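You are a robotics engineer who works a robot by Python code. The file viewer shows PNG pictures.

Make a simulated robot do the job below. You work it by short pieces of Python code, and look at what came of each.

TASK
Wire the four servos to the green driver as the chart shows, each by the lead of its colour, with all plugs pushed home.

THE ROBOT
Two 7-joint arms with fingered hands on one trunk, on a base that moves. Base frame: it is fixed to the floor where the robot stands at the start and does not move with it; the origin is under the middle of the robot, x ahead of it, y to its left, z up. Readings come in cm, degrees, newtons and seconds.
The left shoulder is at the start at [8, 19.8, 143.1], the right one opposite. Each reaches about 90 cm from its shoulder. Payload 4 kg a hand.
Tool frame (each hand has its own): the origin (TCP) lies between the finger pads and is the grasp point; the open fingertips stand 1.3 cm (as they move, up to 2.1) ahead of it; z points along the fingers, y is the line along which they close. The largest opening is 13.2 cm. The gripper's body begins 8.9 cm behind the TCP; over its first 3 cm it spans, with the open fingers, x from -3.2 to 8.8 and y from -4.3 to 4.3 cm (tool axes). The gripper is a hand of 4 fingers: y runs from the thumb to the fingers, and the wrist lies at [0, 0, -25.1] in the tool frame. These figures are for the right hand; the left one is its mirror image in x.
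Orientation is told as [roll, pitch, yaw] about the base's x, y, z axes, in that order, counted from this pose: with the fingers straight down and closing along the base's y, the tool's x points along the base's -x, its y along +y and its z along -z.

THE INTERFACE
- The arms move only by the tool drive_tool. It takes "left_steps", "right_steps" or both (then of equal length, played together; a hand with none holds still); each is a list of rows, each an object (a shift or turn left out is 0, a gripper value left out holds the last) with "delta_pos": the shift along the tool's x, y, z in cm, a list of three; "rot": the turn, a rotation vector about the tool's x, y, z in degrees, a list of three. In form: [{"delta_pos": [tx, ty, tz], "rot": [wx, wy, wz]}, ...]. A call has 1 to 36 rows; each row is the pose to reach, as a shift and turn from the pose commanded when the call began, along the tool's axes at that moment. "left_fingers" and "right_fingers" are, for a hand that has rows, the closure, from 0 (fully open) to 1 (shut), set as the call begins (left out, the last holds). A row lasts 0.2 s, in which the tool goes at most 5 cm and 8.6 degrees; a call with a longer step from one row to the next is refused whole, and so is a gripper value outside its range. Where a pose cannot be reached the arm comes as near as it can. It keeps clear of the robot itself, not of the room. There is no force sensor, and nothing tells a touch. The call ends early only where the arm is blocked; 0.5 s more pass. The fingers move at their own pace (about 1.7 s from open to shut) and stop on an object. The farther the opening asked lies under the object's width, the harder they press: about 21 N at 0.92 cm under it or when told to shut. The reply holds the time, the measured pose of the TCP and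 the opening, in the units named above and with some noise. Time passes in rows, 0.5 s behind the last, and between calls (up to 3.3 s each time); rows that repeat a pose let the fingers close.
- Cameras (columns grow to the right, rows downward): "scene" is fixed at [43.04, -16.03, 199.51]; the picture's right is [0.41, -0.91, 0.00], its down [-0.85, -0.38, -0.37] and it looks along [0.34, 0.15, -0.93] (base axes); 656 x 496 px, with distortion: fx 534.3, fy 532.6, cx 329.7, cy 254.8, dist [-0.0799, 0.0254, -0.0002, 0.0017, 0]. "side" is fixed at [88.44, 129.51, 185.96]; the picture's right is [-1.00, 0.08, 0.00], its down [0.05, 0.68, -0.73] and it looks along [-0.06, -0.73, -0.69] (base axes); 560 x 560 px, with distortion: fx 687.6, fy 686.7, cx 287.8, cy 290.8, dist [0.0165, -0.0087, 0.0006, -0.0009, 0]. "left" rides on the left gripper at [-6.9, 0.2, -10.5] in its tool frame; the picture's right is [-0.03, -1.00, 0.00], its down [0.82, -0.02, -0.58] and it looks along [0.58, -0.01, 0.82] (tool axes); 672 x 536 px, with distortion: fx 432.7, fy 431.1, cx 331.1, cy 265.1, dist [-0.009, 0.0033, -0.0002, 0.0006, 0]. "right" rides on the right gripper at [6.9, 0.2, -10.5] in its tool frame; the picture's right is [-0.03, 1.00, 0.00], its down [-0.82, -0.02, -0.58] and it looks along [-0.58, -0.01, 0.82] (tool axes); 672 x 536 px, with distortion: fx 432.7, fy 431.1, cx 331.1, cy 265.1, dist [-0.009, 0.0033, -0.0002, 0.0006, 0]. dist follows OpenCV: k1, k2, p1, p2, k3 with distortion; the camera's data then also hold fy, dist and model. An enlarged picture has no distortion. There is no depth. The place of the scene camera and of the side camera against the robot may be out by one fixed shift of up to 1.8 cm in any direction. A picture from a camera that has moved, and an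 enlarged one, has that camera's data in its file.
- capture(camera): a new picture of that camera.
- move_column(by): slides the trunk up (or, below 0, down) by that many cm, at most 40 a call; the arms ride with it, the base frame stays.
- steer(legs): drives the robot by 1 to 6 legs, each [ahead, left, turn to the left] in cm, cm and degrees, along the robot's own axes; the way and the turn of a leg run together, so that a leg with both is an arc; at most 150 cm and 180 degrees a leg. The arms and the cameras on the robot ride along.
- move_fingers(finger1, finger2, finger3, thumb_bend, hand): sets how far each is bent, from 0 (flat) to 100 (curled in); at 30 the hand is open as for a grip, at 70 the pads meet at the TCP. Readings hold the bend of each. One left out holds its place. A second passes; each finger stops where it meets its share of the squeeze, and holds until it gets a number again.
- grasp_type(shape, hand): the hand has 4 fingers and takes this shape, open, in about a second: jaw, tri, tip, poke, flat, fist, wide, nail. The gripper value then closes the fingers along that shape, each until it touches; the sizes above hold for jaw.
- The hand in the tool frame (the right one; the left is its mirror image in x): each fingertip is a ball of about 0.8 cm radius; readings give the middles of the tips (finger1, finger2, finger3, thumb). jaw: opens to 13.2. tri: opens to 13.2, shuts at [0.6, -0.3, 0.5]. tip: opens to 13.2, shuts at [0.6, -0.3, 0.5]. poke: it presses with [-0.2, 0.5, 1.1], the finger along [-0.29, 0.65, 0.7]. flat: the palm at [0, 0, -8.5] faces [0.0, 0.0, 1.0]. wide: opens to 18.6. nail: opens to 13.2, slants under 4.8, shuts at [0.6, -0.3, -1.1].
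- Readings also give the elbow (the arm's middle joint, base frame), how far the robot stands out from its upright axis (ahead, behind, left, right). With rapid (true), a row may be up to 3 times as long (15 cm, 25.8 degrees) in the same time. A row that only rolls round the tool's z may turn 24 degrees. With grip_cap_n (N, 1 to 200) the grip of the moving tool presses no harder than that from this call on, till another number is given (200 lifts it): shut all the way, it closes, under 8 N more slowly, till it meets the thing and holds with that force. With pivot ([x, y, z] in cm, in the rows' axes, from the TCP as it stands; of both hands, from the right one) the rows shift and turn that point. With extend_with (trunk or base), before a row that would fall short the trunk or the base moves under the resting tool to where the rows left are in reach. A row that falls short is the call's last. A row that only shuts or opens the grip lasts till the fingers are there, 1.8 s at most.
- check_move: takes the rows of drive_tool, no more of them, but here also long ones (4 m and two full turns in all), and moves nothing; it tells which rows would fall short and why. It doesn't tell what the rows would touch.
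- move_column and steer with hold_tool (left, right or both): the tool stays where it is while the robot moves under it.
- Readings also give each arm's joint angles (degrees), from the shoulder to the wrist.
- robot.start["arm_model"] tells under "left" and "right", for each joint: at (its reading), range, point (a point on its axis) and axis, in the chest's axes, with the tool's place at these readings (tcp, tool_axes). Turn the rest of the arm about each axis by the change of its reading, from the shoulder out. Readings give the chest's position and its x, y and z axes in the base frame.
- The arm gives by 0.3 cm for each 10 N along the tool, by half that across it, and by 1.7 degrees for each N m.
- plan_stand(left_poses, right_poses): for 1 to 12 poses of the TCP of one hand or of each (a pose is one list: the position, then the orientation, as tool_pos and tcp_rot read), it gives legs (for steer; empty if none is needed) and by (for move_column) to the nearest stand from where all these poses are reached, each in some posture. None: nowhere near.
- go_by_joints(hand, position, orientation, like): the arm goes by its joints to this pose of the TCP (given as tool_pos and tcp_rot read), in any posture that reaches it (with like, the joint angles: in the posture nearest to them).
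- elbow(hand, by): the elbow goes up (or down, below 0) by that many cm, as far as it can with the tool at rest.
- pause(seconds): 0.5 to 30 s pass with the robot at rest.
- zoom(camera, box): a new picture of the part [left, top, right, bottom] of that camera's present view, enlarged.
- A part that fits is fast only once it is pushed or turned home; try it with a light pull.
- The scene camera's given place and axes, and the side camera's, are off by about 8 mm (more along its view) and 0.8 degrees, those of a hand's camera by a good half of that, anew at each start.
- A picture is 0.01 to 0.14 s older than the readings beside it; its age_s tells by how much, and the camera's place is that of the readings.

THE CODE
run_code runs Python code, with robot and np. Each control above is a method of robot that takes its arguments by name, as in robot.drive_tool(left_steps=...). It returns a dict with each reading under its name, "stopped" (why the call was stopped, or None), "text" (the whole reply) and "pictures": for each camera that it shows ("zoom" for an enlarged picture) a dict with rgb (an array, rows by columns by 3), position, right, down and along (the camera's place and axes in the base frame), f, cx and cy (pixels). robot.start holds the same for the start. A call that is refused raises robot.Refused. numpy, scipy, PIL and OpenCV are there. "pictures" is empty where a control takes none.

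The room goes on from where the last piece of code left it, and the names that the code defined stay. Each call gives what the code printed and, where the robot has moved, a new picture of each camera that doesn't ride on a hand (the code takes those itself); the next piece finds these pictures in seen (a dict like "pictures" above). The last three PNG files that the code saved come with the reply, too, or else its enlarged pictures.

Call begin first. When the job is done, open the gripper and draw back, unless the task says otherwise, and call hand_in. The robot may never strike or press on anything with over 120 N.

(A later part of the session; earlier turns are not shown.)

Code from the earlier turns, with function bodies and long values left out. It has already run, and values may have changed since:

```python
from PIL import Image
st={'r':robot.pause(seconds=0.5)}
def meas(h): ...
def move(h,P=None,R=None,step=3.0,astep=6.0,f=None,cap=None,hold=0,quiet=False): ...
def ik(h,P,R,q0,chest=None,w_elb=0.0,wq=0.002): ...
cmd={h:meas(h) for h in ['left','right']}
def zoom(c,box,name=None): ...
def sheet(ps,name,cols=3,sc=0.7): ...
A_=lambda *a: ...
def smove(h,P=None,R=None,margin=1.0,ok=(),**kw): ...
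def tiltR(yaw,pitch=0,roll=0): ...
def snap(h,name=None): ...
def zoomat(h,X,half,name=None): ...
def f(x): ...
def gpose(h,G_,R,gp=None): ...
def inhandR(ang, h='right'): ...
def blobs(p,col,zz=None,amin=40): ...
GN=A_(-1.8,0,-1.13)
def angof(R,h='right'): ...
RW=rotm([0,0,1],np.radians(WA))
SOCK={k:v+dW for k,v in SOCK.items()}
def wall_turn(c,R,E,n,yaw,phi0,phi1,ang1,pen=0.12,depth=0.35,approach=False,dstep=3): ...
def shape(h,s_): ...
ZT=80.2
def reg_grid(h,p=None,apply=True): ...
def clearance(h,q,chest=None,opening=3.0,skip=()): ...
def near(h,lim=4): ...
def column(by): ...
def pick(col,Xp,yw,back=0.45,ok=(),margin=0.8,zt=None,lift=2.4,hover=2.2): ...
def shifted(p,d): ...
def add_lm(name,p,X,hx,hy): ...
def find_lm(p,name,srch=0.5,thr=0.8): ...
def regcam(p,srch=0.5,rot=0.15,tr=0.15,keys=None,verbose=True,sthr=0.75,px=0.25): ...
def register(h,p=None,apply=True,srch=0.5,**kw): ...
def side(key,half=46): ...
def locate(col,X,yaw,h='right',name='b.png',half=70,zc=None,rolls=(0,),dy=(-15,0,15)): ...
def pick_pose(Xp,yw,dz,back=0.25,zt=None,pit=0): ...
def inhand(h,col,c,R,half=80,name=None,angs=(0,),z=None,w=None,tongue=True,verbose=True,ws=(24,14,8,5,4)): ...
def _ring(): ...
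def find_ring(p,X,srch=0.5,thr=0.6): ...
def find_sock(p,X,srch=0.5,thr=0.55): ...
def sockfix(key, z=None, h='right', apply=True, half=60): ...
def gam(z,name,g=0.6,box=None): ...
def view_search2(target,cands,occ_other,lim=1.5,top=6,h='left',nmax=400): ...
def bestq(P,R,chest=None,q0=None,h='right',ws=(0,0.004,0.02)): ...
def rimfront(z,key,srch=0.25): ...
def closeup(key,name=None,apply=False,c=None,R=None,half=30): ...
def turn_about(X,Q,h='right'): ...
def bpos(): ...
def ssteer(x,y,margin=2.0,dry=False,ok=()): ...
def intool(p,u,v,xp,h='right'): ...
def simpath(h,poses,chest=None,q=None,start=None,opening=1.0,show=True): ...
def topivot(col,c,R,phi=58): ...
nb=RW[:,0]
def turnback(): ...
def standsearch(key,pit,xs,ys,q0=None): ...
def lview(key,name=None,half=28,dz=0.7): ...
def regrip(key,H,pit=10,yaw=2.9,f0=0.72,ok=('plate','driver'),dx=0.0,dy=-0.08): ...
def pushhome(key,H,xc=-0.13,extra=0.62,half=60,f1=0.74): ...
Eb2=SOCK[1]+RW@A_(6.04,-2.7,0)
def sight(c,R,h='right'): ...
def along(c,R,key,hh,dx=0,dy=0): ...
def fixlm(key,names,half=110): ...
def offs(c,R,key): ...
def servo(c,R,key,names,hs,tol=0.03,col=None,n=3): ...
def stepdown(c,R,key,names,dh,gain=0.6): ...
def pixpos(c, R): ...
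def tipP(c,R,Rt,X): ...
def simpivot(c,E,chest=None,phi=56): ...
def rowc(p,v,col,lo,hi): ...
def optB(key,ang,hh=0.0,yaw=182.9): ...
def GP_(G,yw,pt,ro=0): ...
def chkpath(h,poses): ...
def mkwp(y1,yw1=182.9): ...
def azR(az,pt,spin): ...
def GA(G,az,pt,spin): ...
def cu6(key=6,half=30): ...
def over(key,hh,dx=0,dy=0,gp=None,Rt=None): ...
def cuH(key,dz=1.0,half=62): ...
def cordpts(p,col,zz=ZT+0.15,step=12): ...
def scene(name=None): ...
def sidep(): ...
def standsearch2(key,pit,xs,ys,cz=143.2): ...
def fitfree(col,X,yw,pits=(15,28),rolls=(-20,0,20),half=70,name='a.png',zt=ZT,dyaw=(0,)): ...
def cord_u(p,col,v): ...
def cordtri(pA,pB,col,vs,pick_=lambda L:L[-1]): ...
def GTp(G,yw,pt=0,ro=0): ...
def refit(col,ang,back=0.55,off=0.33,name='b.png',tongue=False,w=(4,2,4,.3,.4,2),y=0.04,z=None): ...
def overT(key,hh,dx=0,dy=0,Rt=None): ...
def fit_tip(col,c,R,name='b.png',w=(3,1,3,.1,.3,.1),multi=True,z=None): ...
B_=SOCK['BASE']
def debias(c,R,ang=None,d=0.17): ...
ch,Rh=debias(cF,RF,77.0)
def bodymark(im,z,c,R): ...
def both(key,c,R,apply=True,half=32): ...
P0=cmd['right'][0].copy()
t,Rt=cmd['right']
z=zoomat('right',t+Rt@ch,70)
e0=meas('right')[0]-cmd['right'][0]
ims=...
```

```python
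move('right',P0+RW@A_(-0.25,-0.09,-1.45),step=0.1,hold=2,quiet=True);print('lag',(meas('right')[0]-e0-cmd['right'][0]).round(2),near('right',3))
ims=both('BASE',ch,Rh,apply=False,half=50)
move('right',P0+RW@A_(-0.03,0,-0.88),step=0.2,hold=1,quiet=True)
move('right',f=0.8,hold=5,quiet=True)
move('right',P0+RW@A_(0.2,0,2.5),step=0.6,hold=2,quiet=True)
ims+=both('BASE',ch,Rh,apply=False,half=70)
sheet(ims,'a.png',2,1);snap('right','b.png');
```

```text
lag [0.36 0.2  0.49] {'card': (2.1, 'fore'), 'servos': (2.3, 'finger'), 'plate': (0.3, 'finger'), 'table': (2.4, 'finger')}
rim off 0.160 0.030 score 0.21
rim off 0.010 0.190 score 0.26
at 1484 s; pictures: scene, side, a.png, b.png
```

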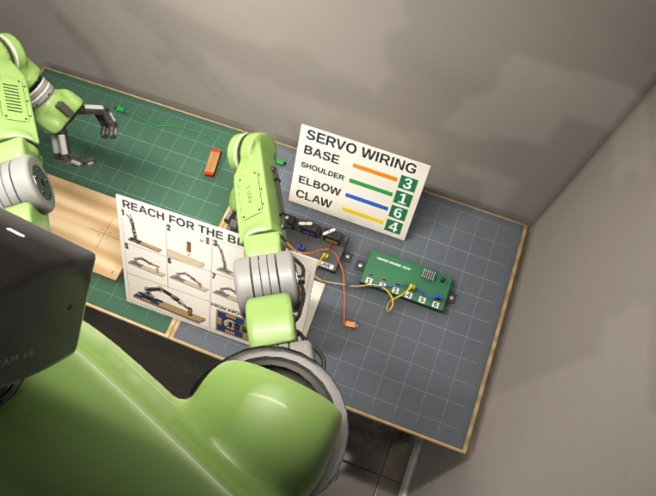

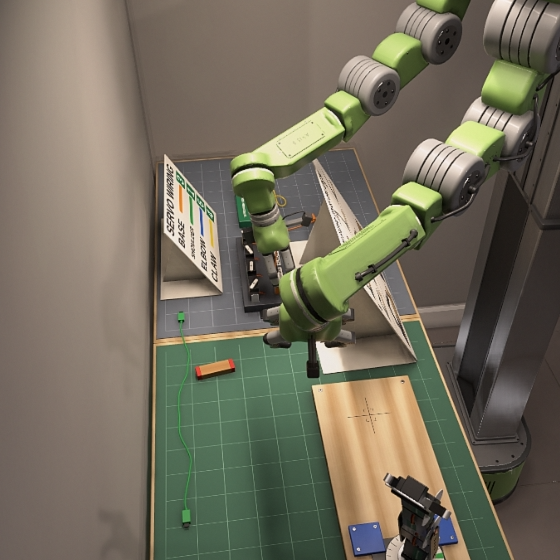

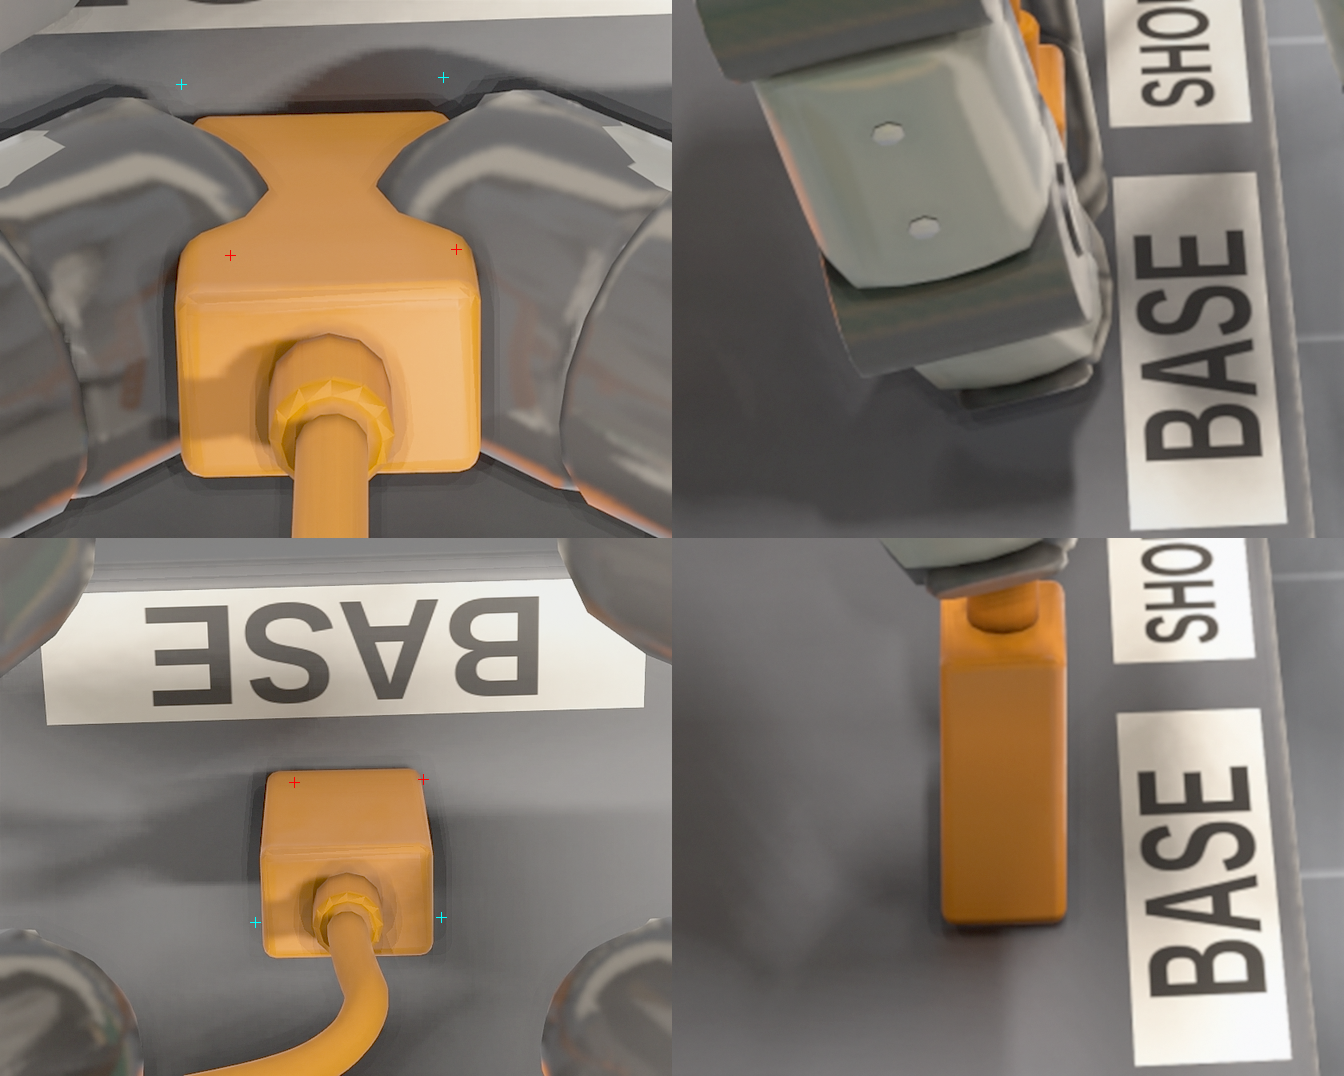

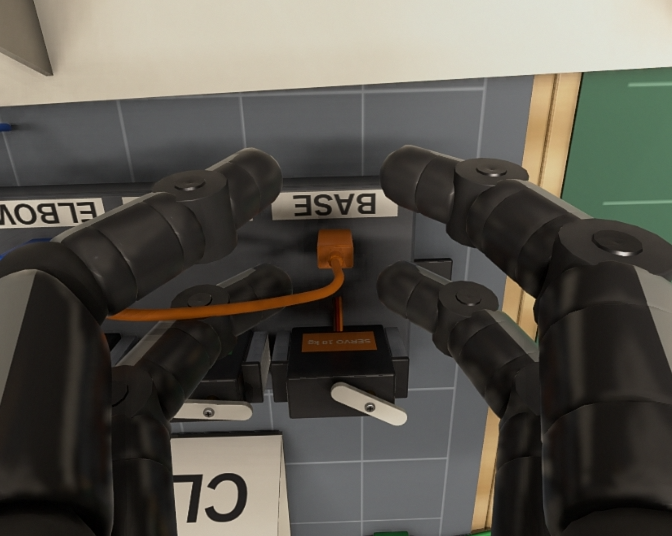

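```python
Rt=cmd['right'][1]
smove('right',P0+RW@A_(-1.2,0,3.2),Rt,step=0.5,f=0.6,hold=3,quiet=True,margin=1.0)
smove('right',P0+RW@A_(0.6,0,5.0),Rt,step=0.6,f=0.45,hold=3,quiet=True,margin=1.0)
snap('right','c.png')
smove('right',*GTp(B_+[1.0,-3,13],2.9,11),step=1.0,hold=2)
p=snap('right','a.png');zl=zoomat('left',SOCK['ELBOW'],110);Image.fromarray(zl['rgb'][::-1,::-1]).save('b.png')
```

```text
right [81.8  16.34 96.43] [0.1, 11.1, 2.8] err [-0.17  0.09  0.21] 0.18 open 7.16 q [-32.0, 12.2, 56.3, 22.6, 141.5, 125.4, 75.7]
   near {'card': (2.8, 'cam')}
at 1489 s; pictures: scene, side, c.png, a.png, b.png
```

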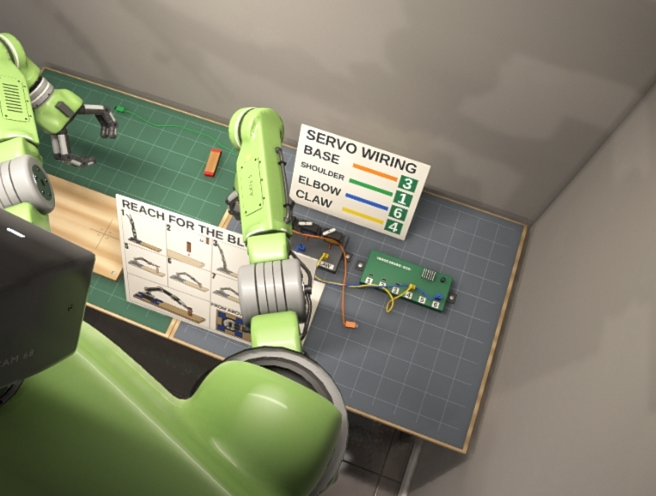

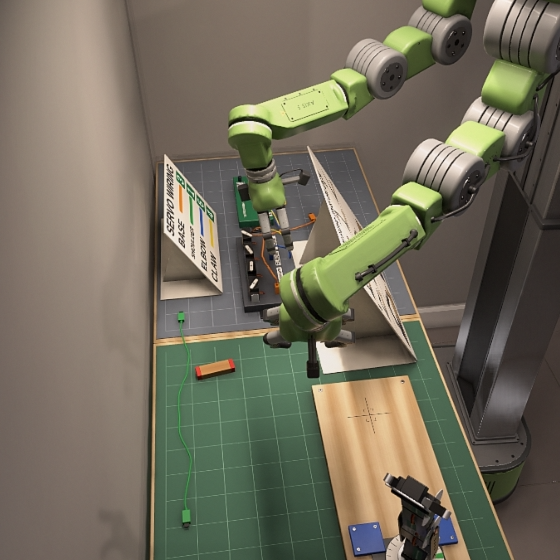

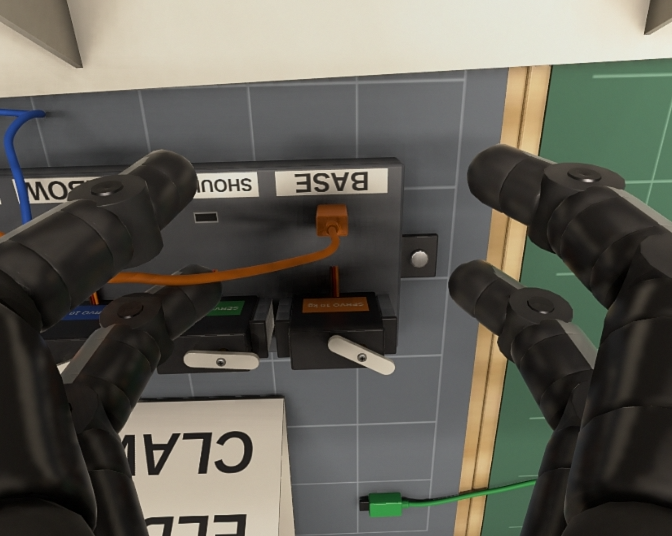

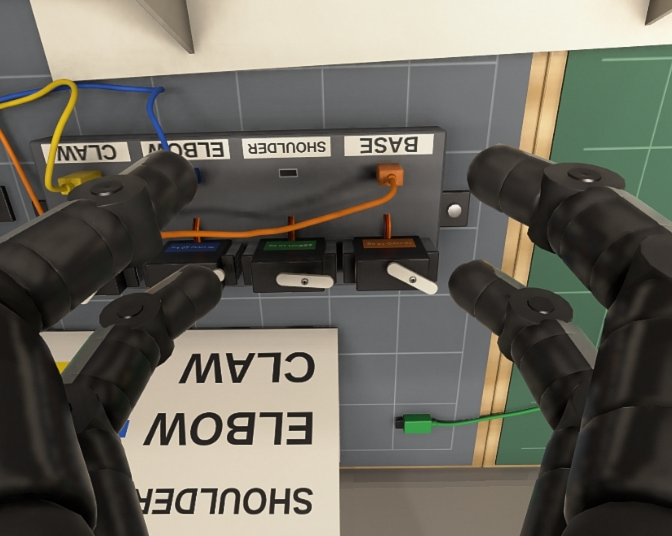

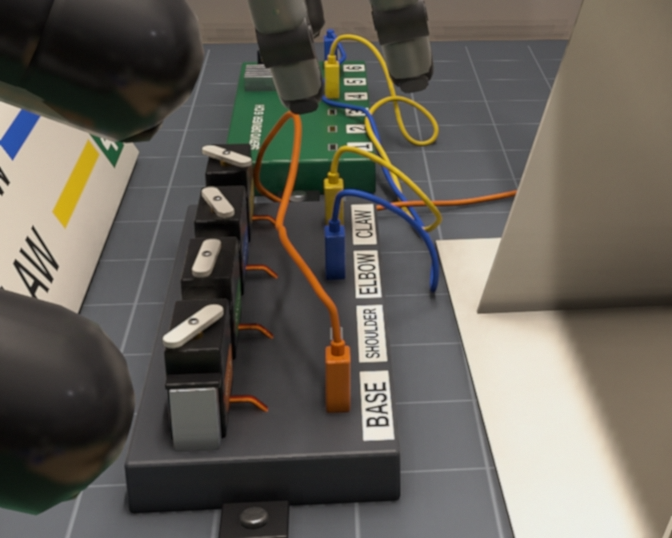

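```python
smove('left',A_(78,52,110),tiltR(88,15),step=2,astep=4,quiet=True)
smove('left',A_(80,53,116.5),tiltR(90,0),step=2,astep=4,quiet=True)
for w_ in [GTp((84,10,100),2.9,10),GTp((84,0,100),2.9,8),GTp((82,-10,98),2.9,3)]: smove('right',*w_,step=2,astep=4,quiet=True)
r=ssteer(29,-2)
smove('right',*GTp((73,-12,92),2.9,0),step=2,f=0.3,hold=3)
p=snap('right','a.png');print(register('right',p,srch=0.9,tr=0.5,rot=0.3));print(blobs(p,'orange'))
zz=zoom('scene',[310,240,470,400],'b.png')
```

```text
OFF [-0.81 -0.36 -2.08] 5.869428321370179 time: 1492.6
left_tool_pos: [79.19, 52.64, 114.42]
left_tcp_rot: [-0.1, 5.8, 89.1]
left_opening: 5.22
left_shape: nail
left_bend: [57.0, 57.0, 57.0, 40.0]
left_fingertips: [[-1.85, 3.35, -0.77], [1.8, 3.38, -0.8], [1.76, -3.37, -0.76], [-1.77, -3.39, -0.67]]
left_joint angles: [36.4, -5.5, 96.7, 23.2, 113.2, 161.7, -107.0]
left_elbow: [54.99, 38.04, 130.24]
left hand out of reach, approached as fa
{('right', 'card'): (5.9, 'finger')}
base [29.12, -1.93, 0.1] L [73.02, 41.44, 114.44] R [73.75, -21.13, 98.64] [0.0, 3.0, 2.7] chest [29.16, -1.95, 142.59]
right [ 71.09 -12.1   92.51] [-0.1, 0.0, 2.9] err [-0.11 -0.01  0.01] 0.1 open 9.09 q [-15.8, -32.3, 72.2, 56.7, 139.6, 119.0, 62.7]
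reg [1, 2, 5, 'L1', 'L3', 'L4', 'txt', 'txt2'] shift [-0.07 -0.18 -0.07 -0.07 -0.04 -0.04] res 0.7
[-0.07 -0.18 -0.07 -0.07 -0.04 -0.04]
[(array([71.74, -9.16, 80.67]), 1522), (array([93.15,  4.53, 80.67]), 89)]
at 1504 s; pictures: scene, side, a.png, b.png
```

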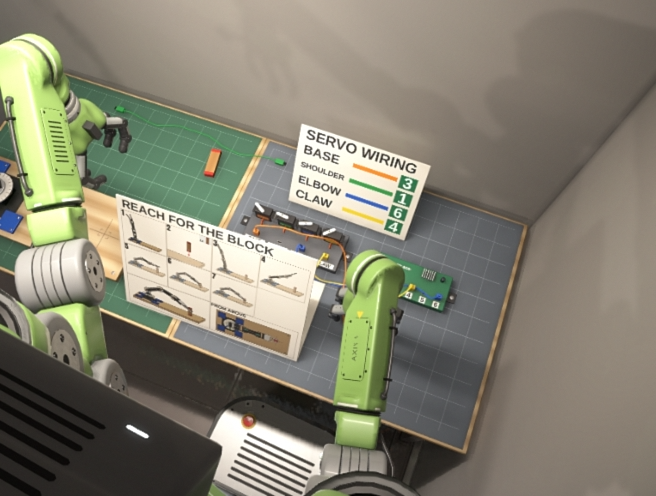

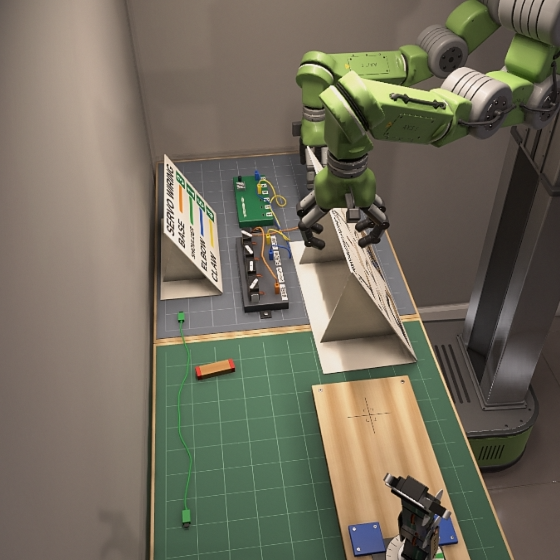

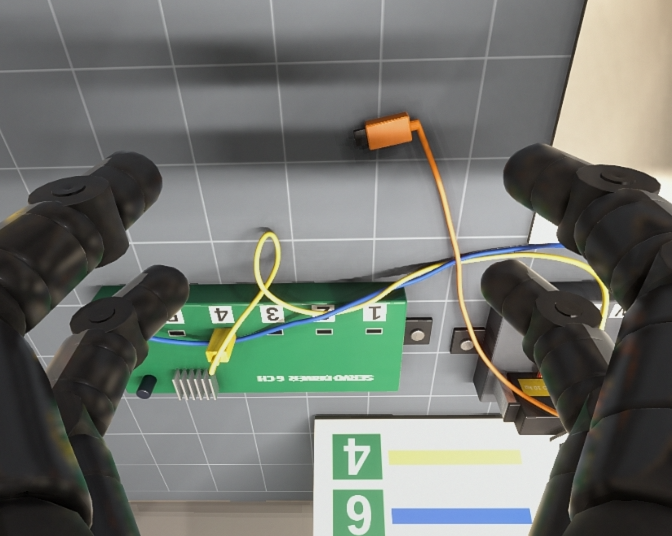

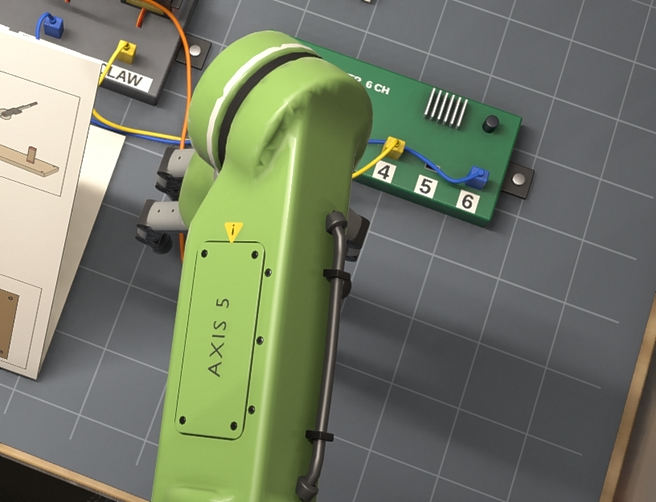

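```python
shape('right','jaw')
S3=SOCK[3]
smove('right',*GTp(S3+RW@A_(0,0,10),-45),step=2,f=0.97,cap=5,quiet=True)
smove('right',*GTp(S3+RW@A_(2.0,-0.9,7),-87.1),step=2,hold=3)
p=snap('right','a.png');print(register('right',p,srch=0.6))
smove('right',*GTp(S3+RW@A_(2.0,-1.0,2.5),-87.1),step=1,hold=2,ok=('driver',))
snap('right','b.png');print(st['r']['right_fingertips'])
```

```text
right [ 86.35 -14.58  90.03] [-0.2, 0.3, -87.1] err [0.02 0.1  0.14] 0.36 open 0.3 q [-8.3, 13.4, 37.1, 40.0, 144.5, 110.3, 149.7]
reg [2, 'txt'] shift [ 0.07  0.2   0.1  -0.    0.01  0.02] res 0.2
[ 0.07  0.2   0.1  -0.    0.01  0.02]
right [ 86.16 -14.9   85.5 ] [-0.2, 0.2, -87.0] err [-0.17 -0.12  0.11] 0.3 open 0.3 q [-8.0, 17.7, 28.5, 37.3, 149.2, 100.4, 153.9]
   near {'driver': (1.9, 'finger'), 'sink': (2.7, 'finger')}
[[1.71, 0.98, 0.48], [-1.77, 0.97, 0.46], [-1.79, -0.97, 0.47], [1.91, -0.94, 0.65]]
at 1512 s; pictures: scene, side, a.png, b.png
```

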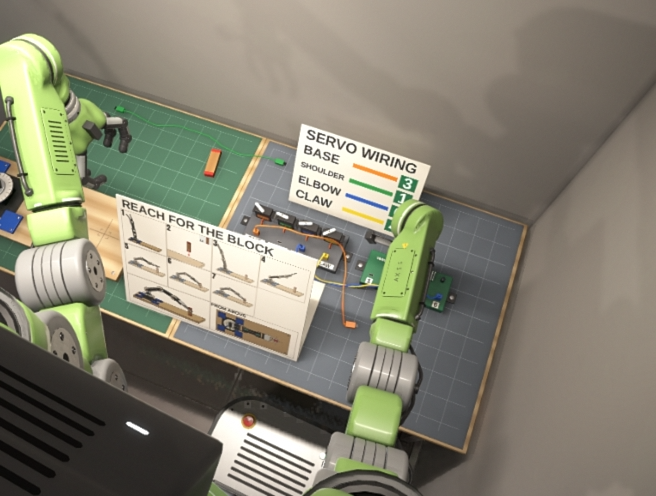

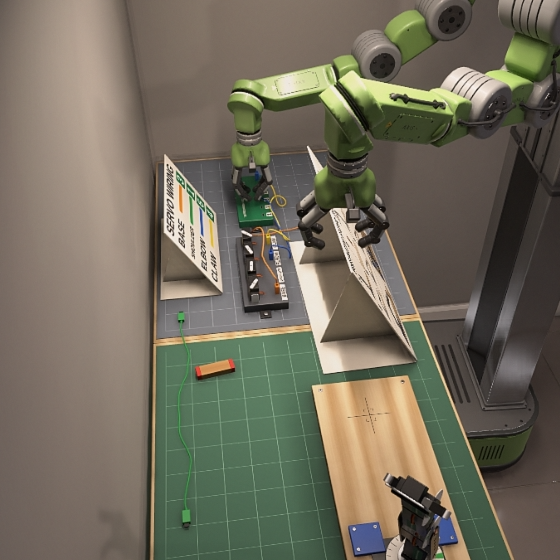

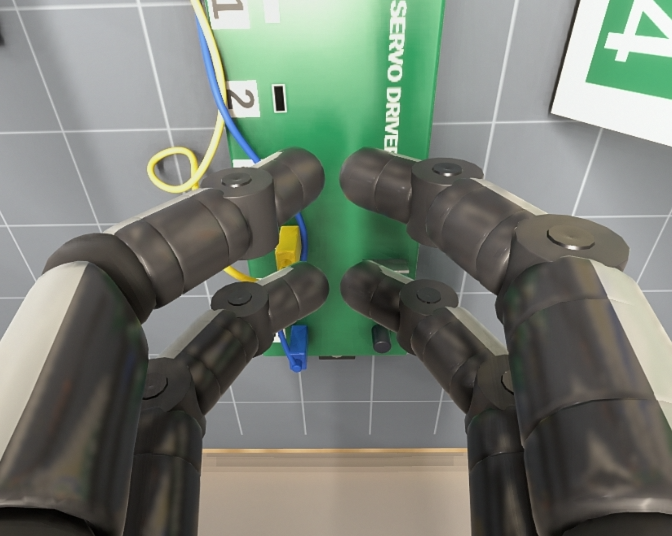

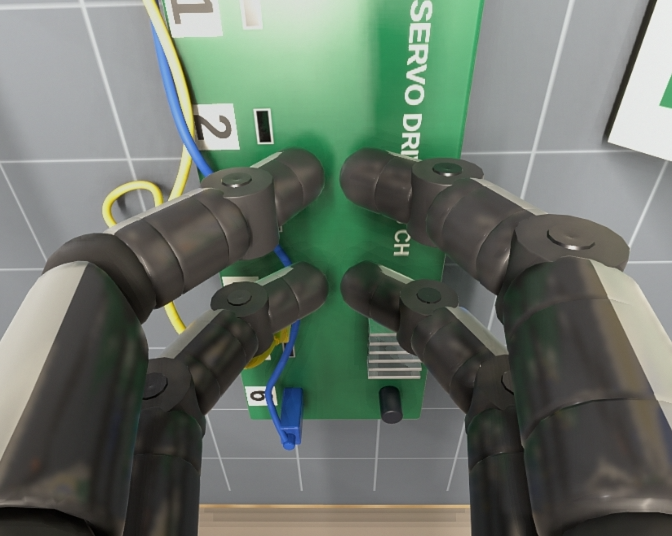

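```python
move('right',*GTp(S3+RW@A_(2.5,-1.0,2.0),-87.1),step=0.6,quiet=True)
move('right',*GTp(S3+RW@A_(2.5,-1.0,0.88),-87.1),step=0.5,hold=1,quiet=True)
move('right',*GTp(S3+RW@A_(-0.7,-1.0,0.88),-87.1),step=0.35,hold=2)
snap('right','b.png')
move('right',*GTp(S3+RW@A_(0.3,-0.8,1.1),-87.1),step=0.5,quiet=True)
move('right',*GTp(S3+RW@A_(0.6,-0.5,8),-87.1),step=1.2,quiet=True)
smove('right',*GTp(S3+RW@A_(-2,1,9),-20),step=2,f=0.4,quiet=True)
smove('right',*GTp(S3+RW@A_(-3,1,8),2.9),step=2,hold=2,quiet=True)
p=snap('right','a.png');print(register('right',p,srch=0.6))
```

```text
right [ 83.46 -14.91  83.86] [-0.1, 0.2, -87.0] err [-0.17  0.01  0.09] 0.25 open 0.39 q [-8.2, 11.0, 30.4, 42.2, 149.1, 100.5, 154.1]
reg [1, 2, 3, 5, 'L1', 'txt', 'txt2'] shift [-0.08 -0.06 -0.06  0.09  0.02 -0.04] res 0.6
[-0.08 -0.06 -0.06  0.09  0.02 -0.04]
at 1524 s; pictures: scene, side, b.png, a.png
```

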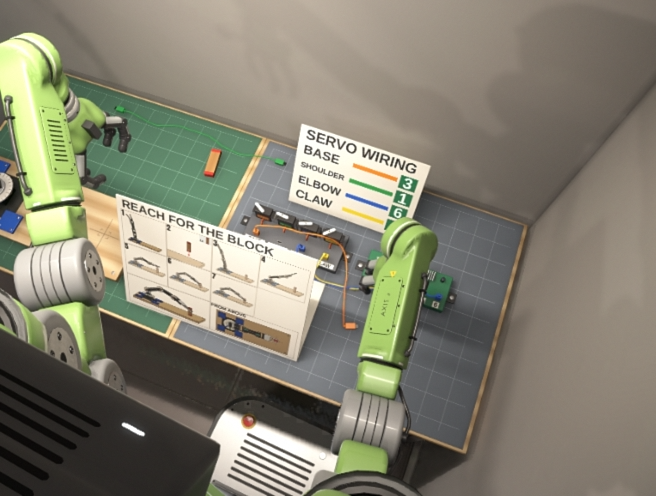

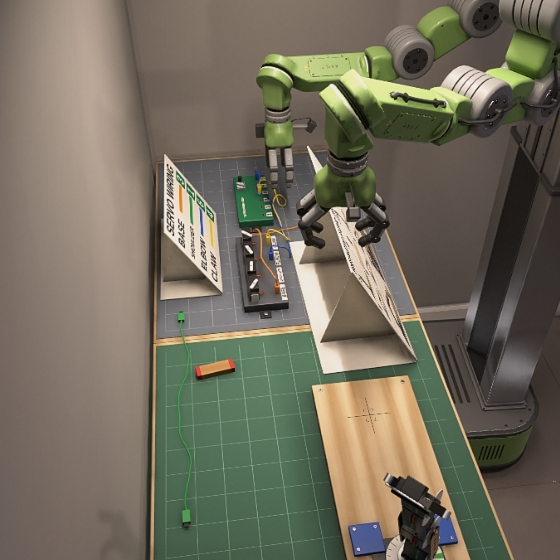

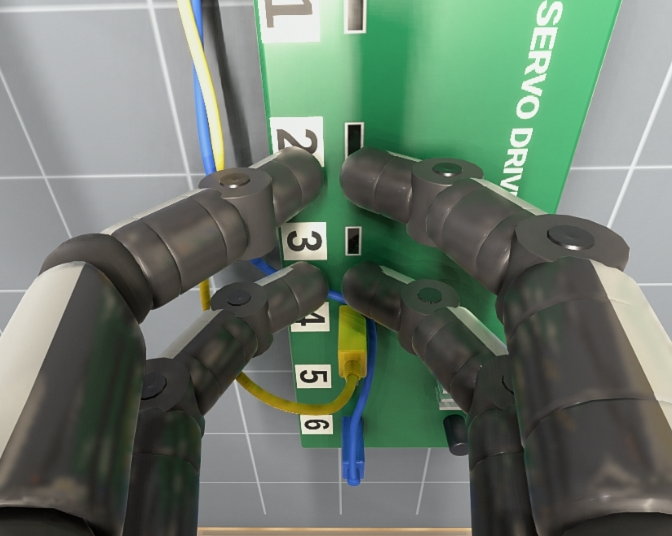

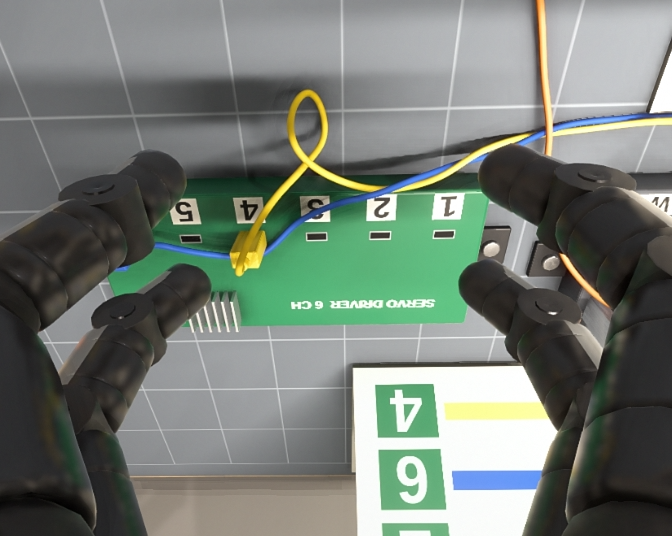

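```python
shape('right','nail')
X=A_(71.7,-9.3,ZT+.47)
def revpose(X,yw,dz): 
    R=tiltR(yw+180,0);return gpose('right',np.r_[X[:2],ZT+0.62+dz],R,GN),R
smove('right',*GP_((72.5,-12,88),50,0),step=2,f=0.82,quiet=True)
smove('right',*revpose(X,-97,2.5),step=1.5,hold=4,ok=('table',))
X,yw=locate('orange',X,-97);snap('right','a.png');
```

```text
right [ 71.26 -11.02  82.21] [0.2, 0.2, 83.1] err [-0.22  0.07  0.02] 0.3 open 2.38 q [-17.3, -21.7, 57.5, 44.3, 150.8, 96.3, -5.0]
   near {'table': (2.4, 'finger')}
locate score 0.71 [71.26 -9.4  80.64] yaw -67.6 roll 1.7 pitch 1.1
at 1529 s; pictures: scene, side, b.png, a.png
```

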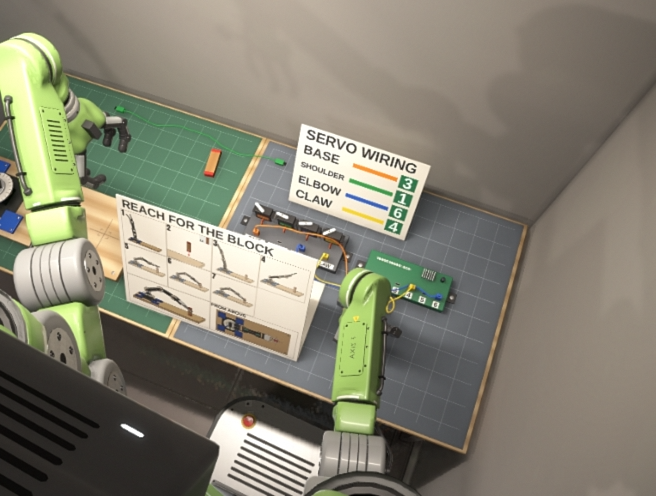

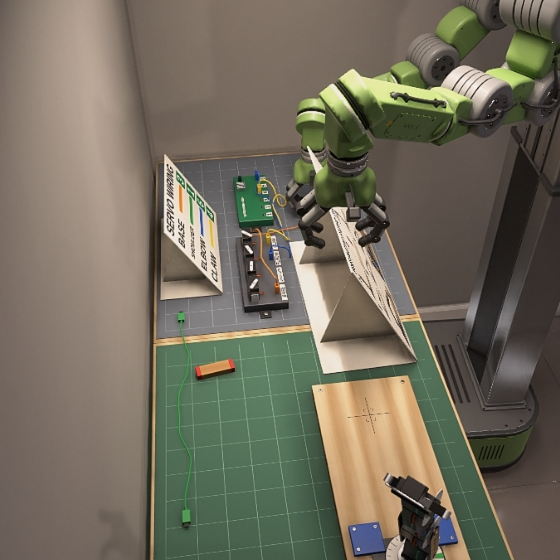

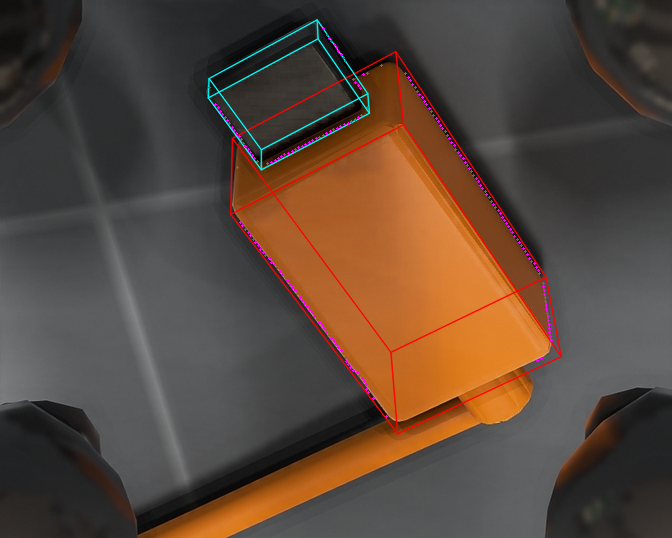

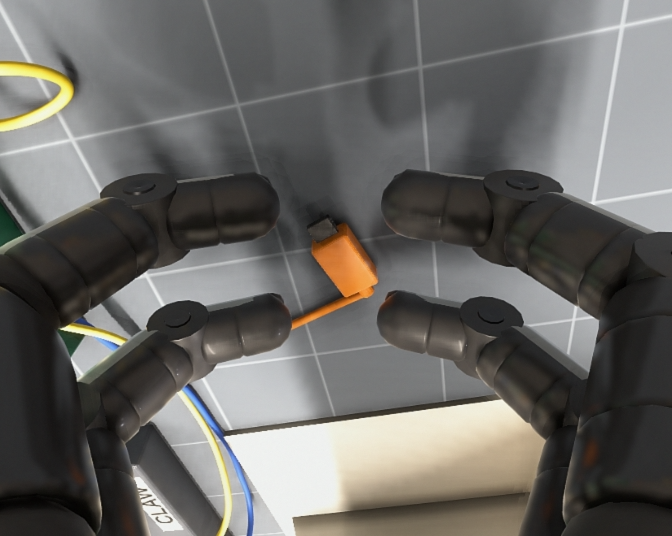

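```python
smove('right',*revpose(X,yw,2.2),step=1,astep=5,hold=2,ok=('table',),quiet=True)
X,yw=locate('orange',X,yw,name=None)
move('right',*revpose(X,yw,0.05),step=0.5,hold=2,quiet=True)
move('right',f=0.96,cap=5,hold=9,quiet=True);print(st['r']['right_fingertips'])
move('right',*revpose(X,yw,0.5),step=0.3,quiet=True)
X2=A_(71.8,-10.0,0)
smove('right',*revpose(X2,-120,0.5),step=0.5,astep=4,quiet=True,ok=('table',))
smove('right',*revpose(X2,-160,0.5),step=0.5,astep=4,hold=1,ok=('table',))
snap('right','b.png')
move('right',*revpose(X2,-160,0.1),step=0.2,hold=1,quiet=True)
move('right',f=0.8,hold=6,quiet=True)
move('right',*revpose(X2,-160,4),step=1,hold=2,quiet=True)
p=snap('right','a.png');X,yw=locate('orange',A_(71.8,-10,ZT+.47),200,name='c.png')
```

```text
locate score 0.94 [71.23 -9.52 80.7 ] yaw -67.4 roll -0.3 pitch 0.7
[[1.84, 0.82, -1.3], [-1.77, 1.33, -1.19], [-1.74, -1.31, -1.21], [1.93, -1.2, -1.36]]
right [ 70.09 -10.59  80.36] [0.0, 0.3, 20.0] err [-0.02  0.03  0.17] 0.3 open 1.04 q [-18.7, -20.2, 49.5, 50.2, 151.2, 95.3, 59.8]
   near {'table': (0.5, 'finger')}
locate score 0.87 [71.67 -9.93 80.68] yaw 207.6 roll -1.4 pitch -0.6
at 1546 s; pictures: scene, side, b.png, a.png, c.png
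```

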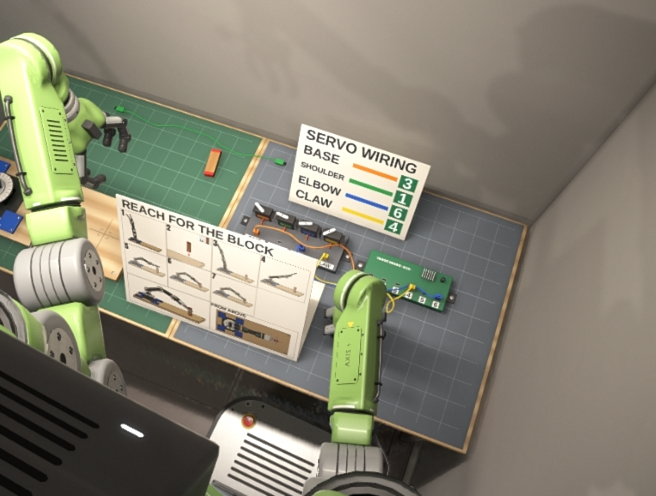

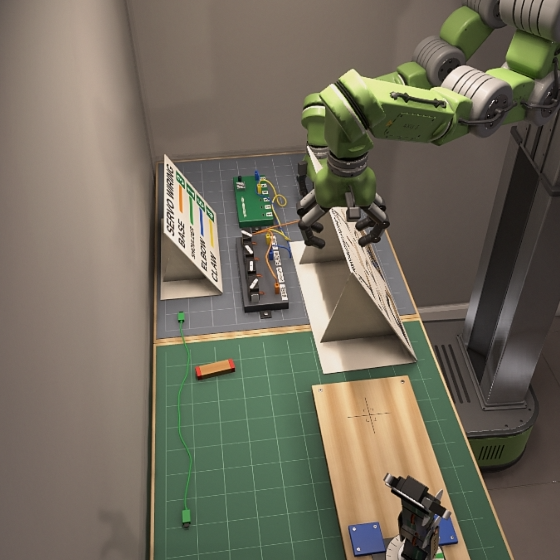

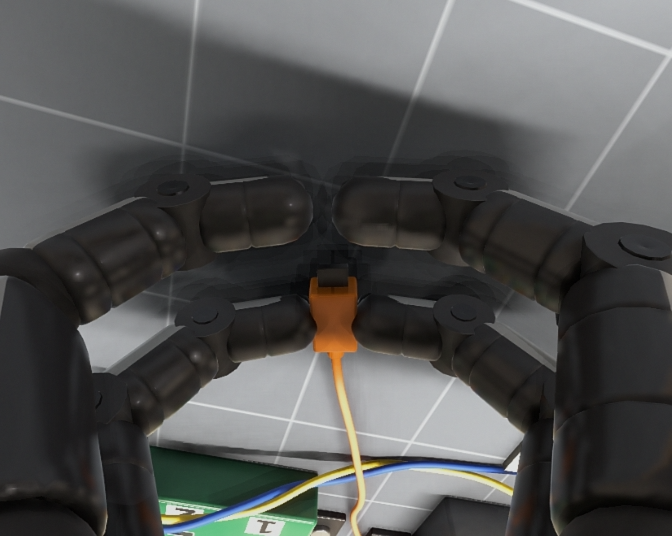

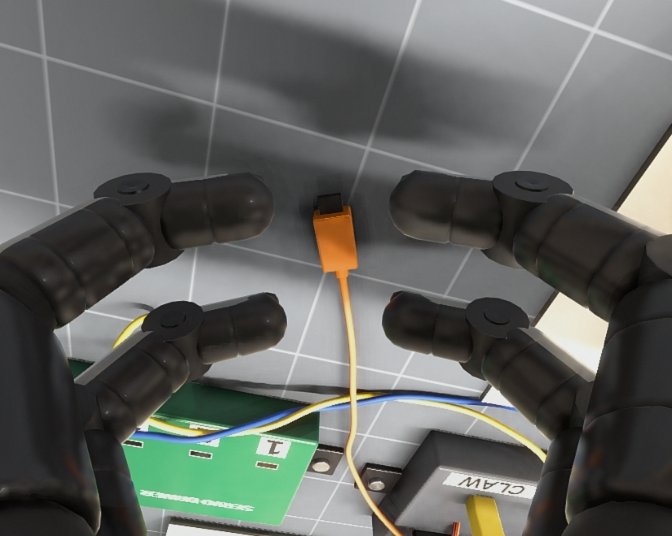

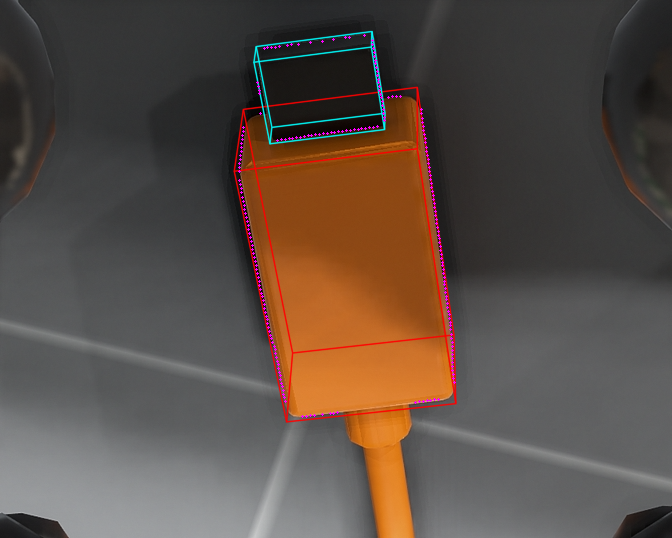

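```python
for yw_ in (70,130,180,yw):
    smove('right',*pick_pose(X+[0,-1.0*(yw_<200),0],yw_,5,0.45),step=2,astep=8,quiet=True)
print(st['r']['right_joint angles'])
ch,Rh=pick('orange',X,yw,back=0.45,margin=0.6)
snap('right','c.png');
```

```text
[-19.5, -19.7, 69.5, 29.0, 151.5, 94.4, -126.5]
right [73.49 -8.89 81.87] [0.1, -0.1, -152.4] err [-0.17  0.   -0.02] 0.14 open 2.3 q [-19.5, -16.3, 63.6, 27.8, 153.6, 89.5, -124.3]
   near {'card': (2.9, 'wrist'), 'table': (2.1, 'finger')}
locate score 0.98 [ 71.77 -10.06  80.78] yaw 207.4 roll -0.2 pitch -2.1
right [73.68 -8.95 79.87] [0.1, 0.0, -152.4] err [-0.09  0.07  0.18] 0.19 open 2.31 q [-19.3, -12.9, 58.8, 26.4, 155.0, 85.7, -123.1]
[[1.79, 0.66, -1.2], [-1.82, 1.21, -1.09], [-1.77, -1.33, -1.11], [1.89, -1.04, -1.19]]
score 0.98 rel grip [ 0.6 -0.  -0.3] centre [-2.42  0.05 -0.71] ang 1.1 side -0.2 twist 0.1 tip [-4.17  0.04 -0.68]
at 1561 s; pictures: scene, side, b.png, a.png, c.png
```

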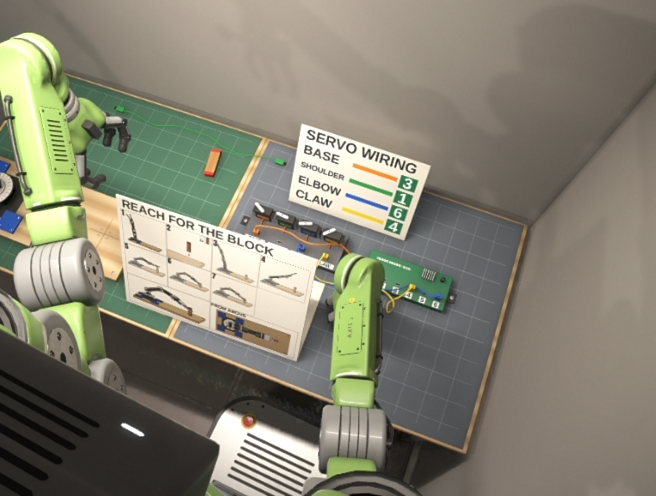

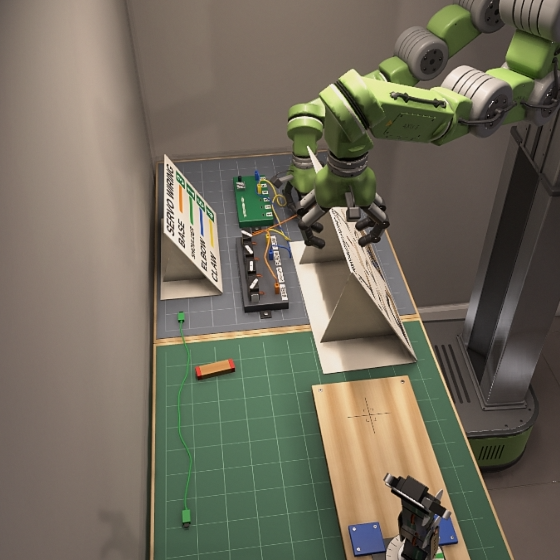

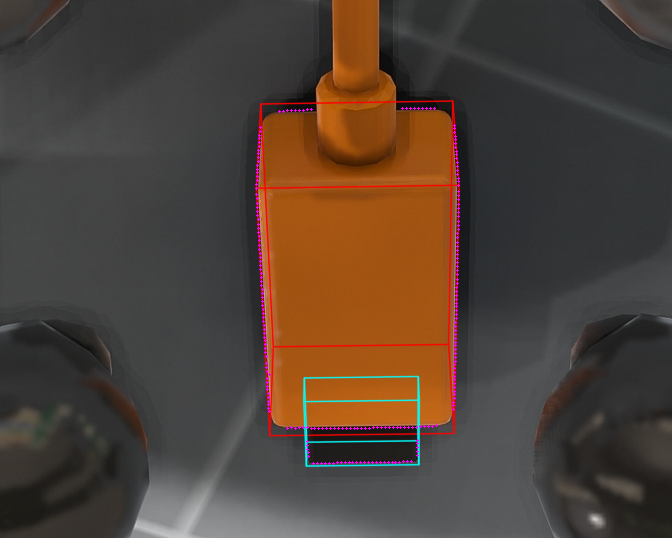

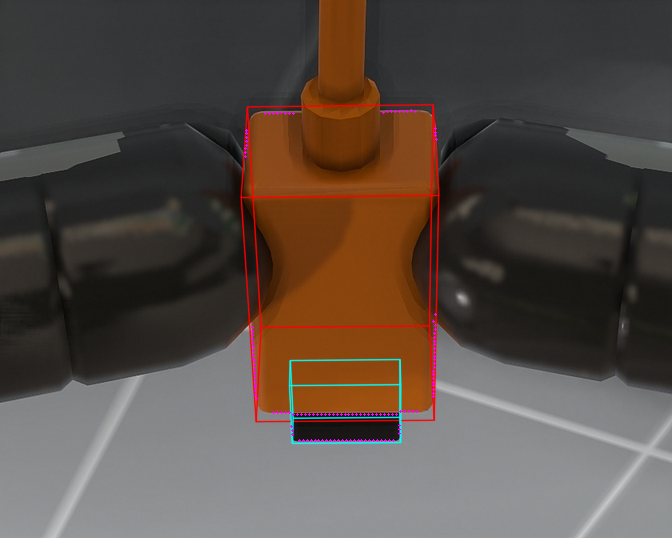

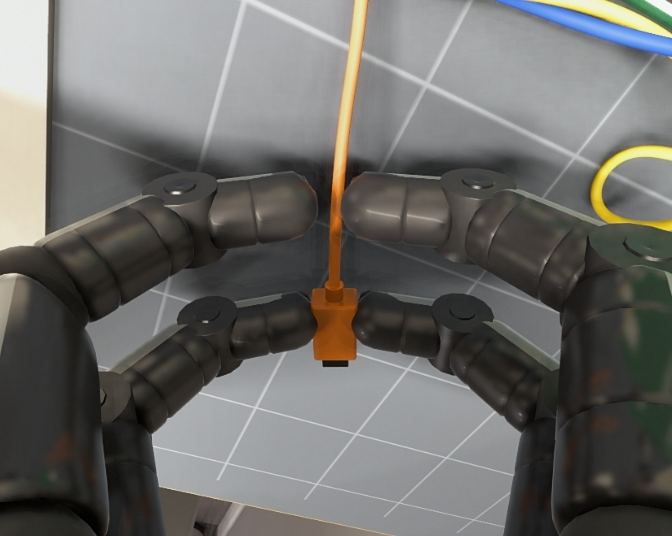

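```python
for ang in (7,10):
    P,Rt=optB(3,ang,0);q,e=ik('right',P,Rt,[-10,-5,-5,75,30,25,55]);print(ang,q.round(0),round(e,3))
wp=[GP_((75,-10,88),190,0),GP_((81,-11,92),165,15),GP_((85,-11,91),170,38),GP_((87.5,-11,89),182.9,56)]
simpath('right',wp)
for w_ in wp: smove('right',*w_,step=1.5,astep=4,quiet=True)
move('right',hold=2)
p=snap('right','c.png');print(register('right',p,srch=0.6))
ch,Rh=refit('orange',1,name=None)
c2,R2=wall_turn(ch,inhandR(180-angof(Rh)),Eb2,nb,182.9,56,56,9,depth=0.45,approach=True,pen=0.08)
P_=cmd['right'][0].copy()
move('right',P_+RW@A_(0.6,0,0.3),step=0.3,quiet=True)
move('right',P_+RW@A_(0.4,0,3.0),step=0.8,hold=1,quiet=True)
ch,Rh=refit('orange',8)
snap('right','a.png');
```

```text
7 [-12.   0.  -9.  65.  10.  33.  66.] 0.002
10 [-12.  -2.  -8.  68.  16.  26.  64.] 0.001
plan right ikerr 0.00 [ -17.  -13.   67.   28.  150.   98. -113.] {'card': (3.4, 'wrist', np.float64(0.25)), 'driver': (3.9, 'finger', np.float64(0.25)), 'table': (3.4, 'finger', np.float64(0.25))}
plan right ikerr 0.00 [-17. -15.  67.  37. 145.  91. -85.] {}
plan right ikerr 0.00 [-21. -21.  60.  48. 140.  64. -69.] {}
plan right ikerr 0.00 [-17. -22.  49.  51. 144.  29. -62.] {}
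right [ 89.41 -10.86  89.9 ] [0.0, 56.0, -177.0] err [-0.03  0.04  0.04] 0.1 open 0.66 q [-17.3, -23.2, 49.6, 50.6, 143.6, 28.5, -62.3]
reg [1, 2, 3, 'L1', 'L2'] shift [0.21 0.01 0.06 0.01 0.   0.14] res 0.7
[0.21 0.01 0.06 0.01 0.   0.14]
score 0.95 rel grip [ 0.52  0.08 -0.19] centre [-2.35  0.05 -0.86] ang 1.3 side 0.1 twist -1.7 tip [-4.1   0.05 -0.82]
right [ 92.92 -11.54  85.07] err [-0.01 -0.04  0.07]
score 0.97 rel grip [ 0.57  0.07 -0.27] centre [-2.4   0.06 -0.79] ang 3.1 side 0.1 twist -2.7 tip [-4.14  0.06 -0.7 ]
at 1574 s; pictures: scene, side, c.png, b.png, a.png
```

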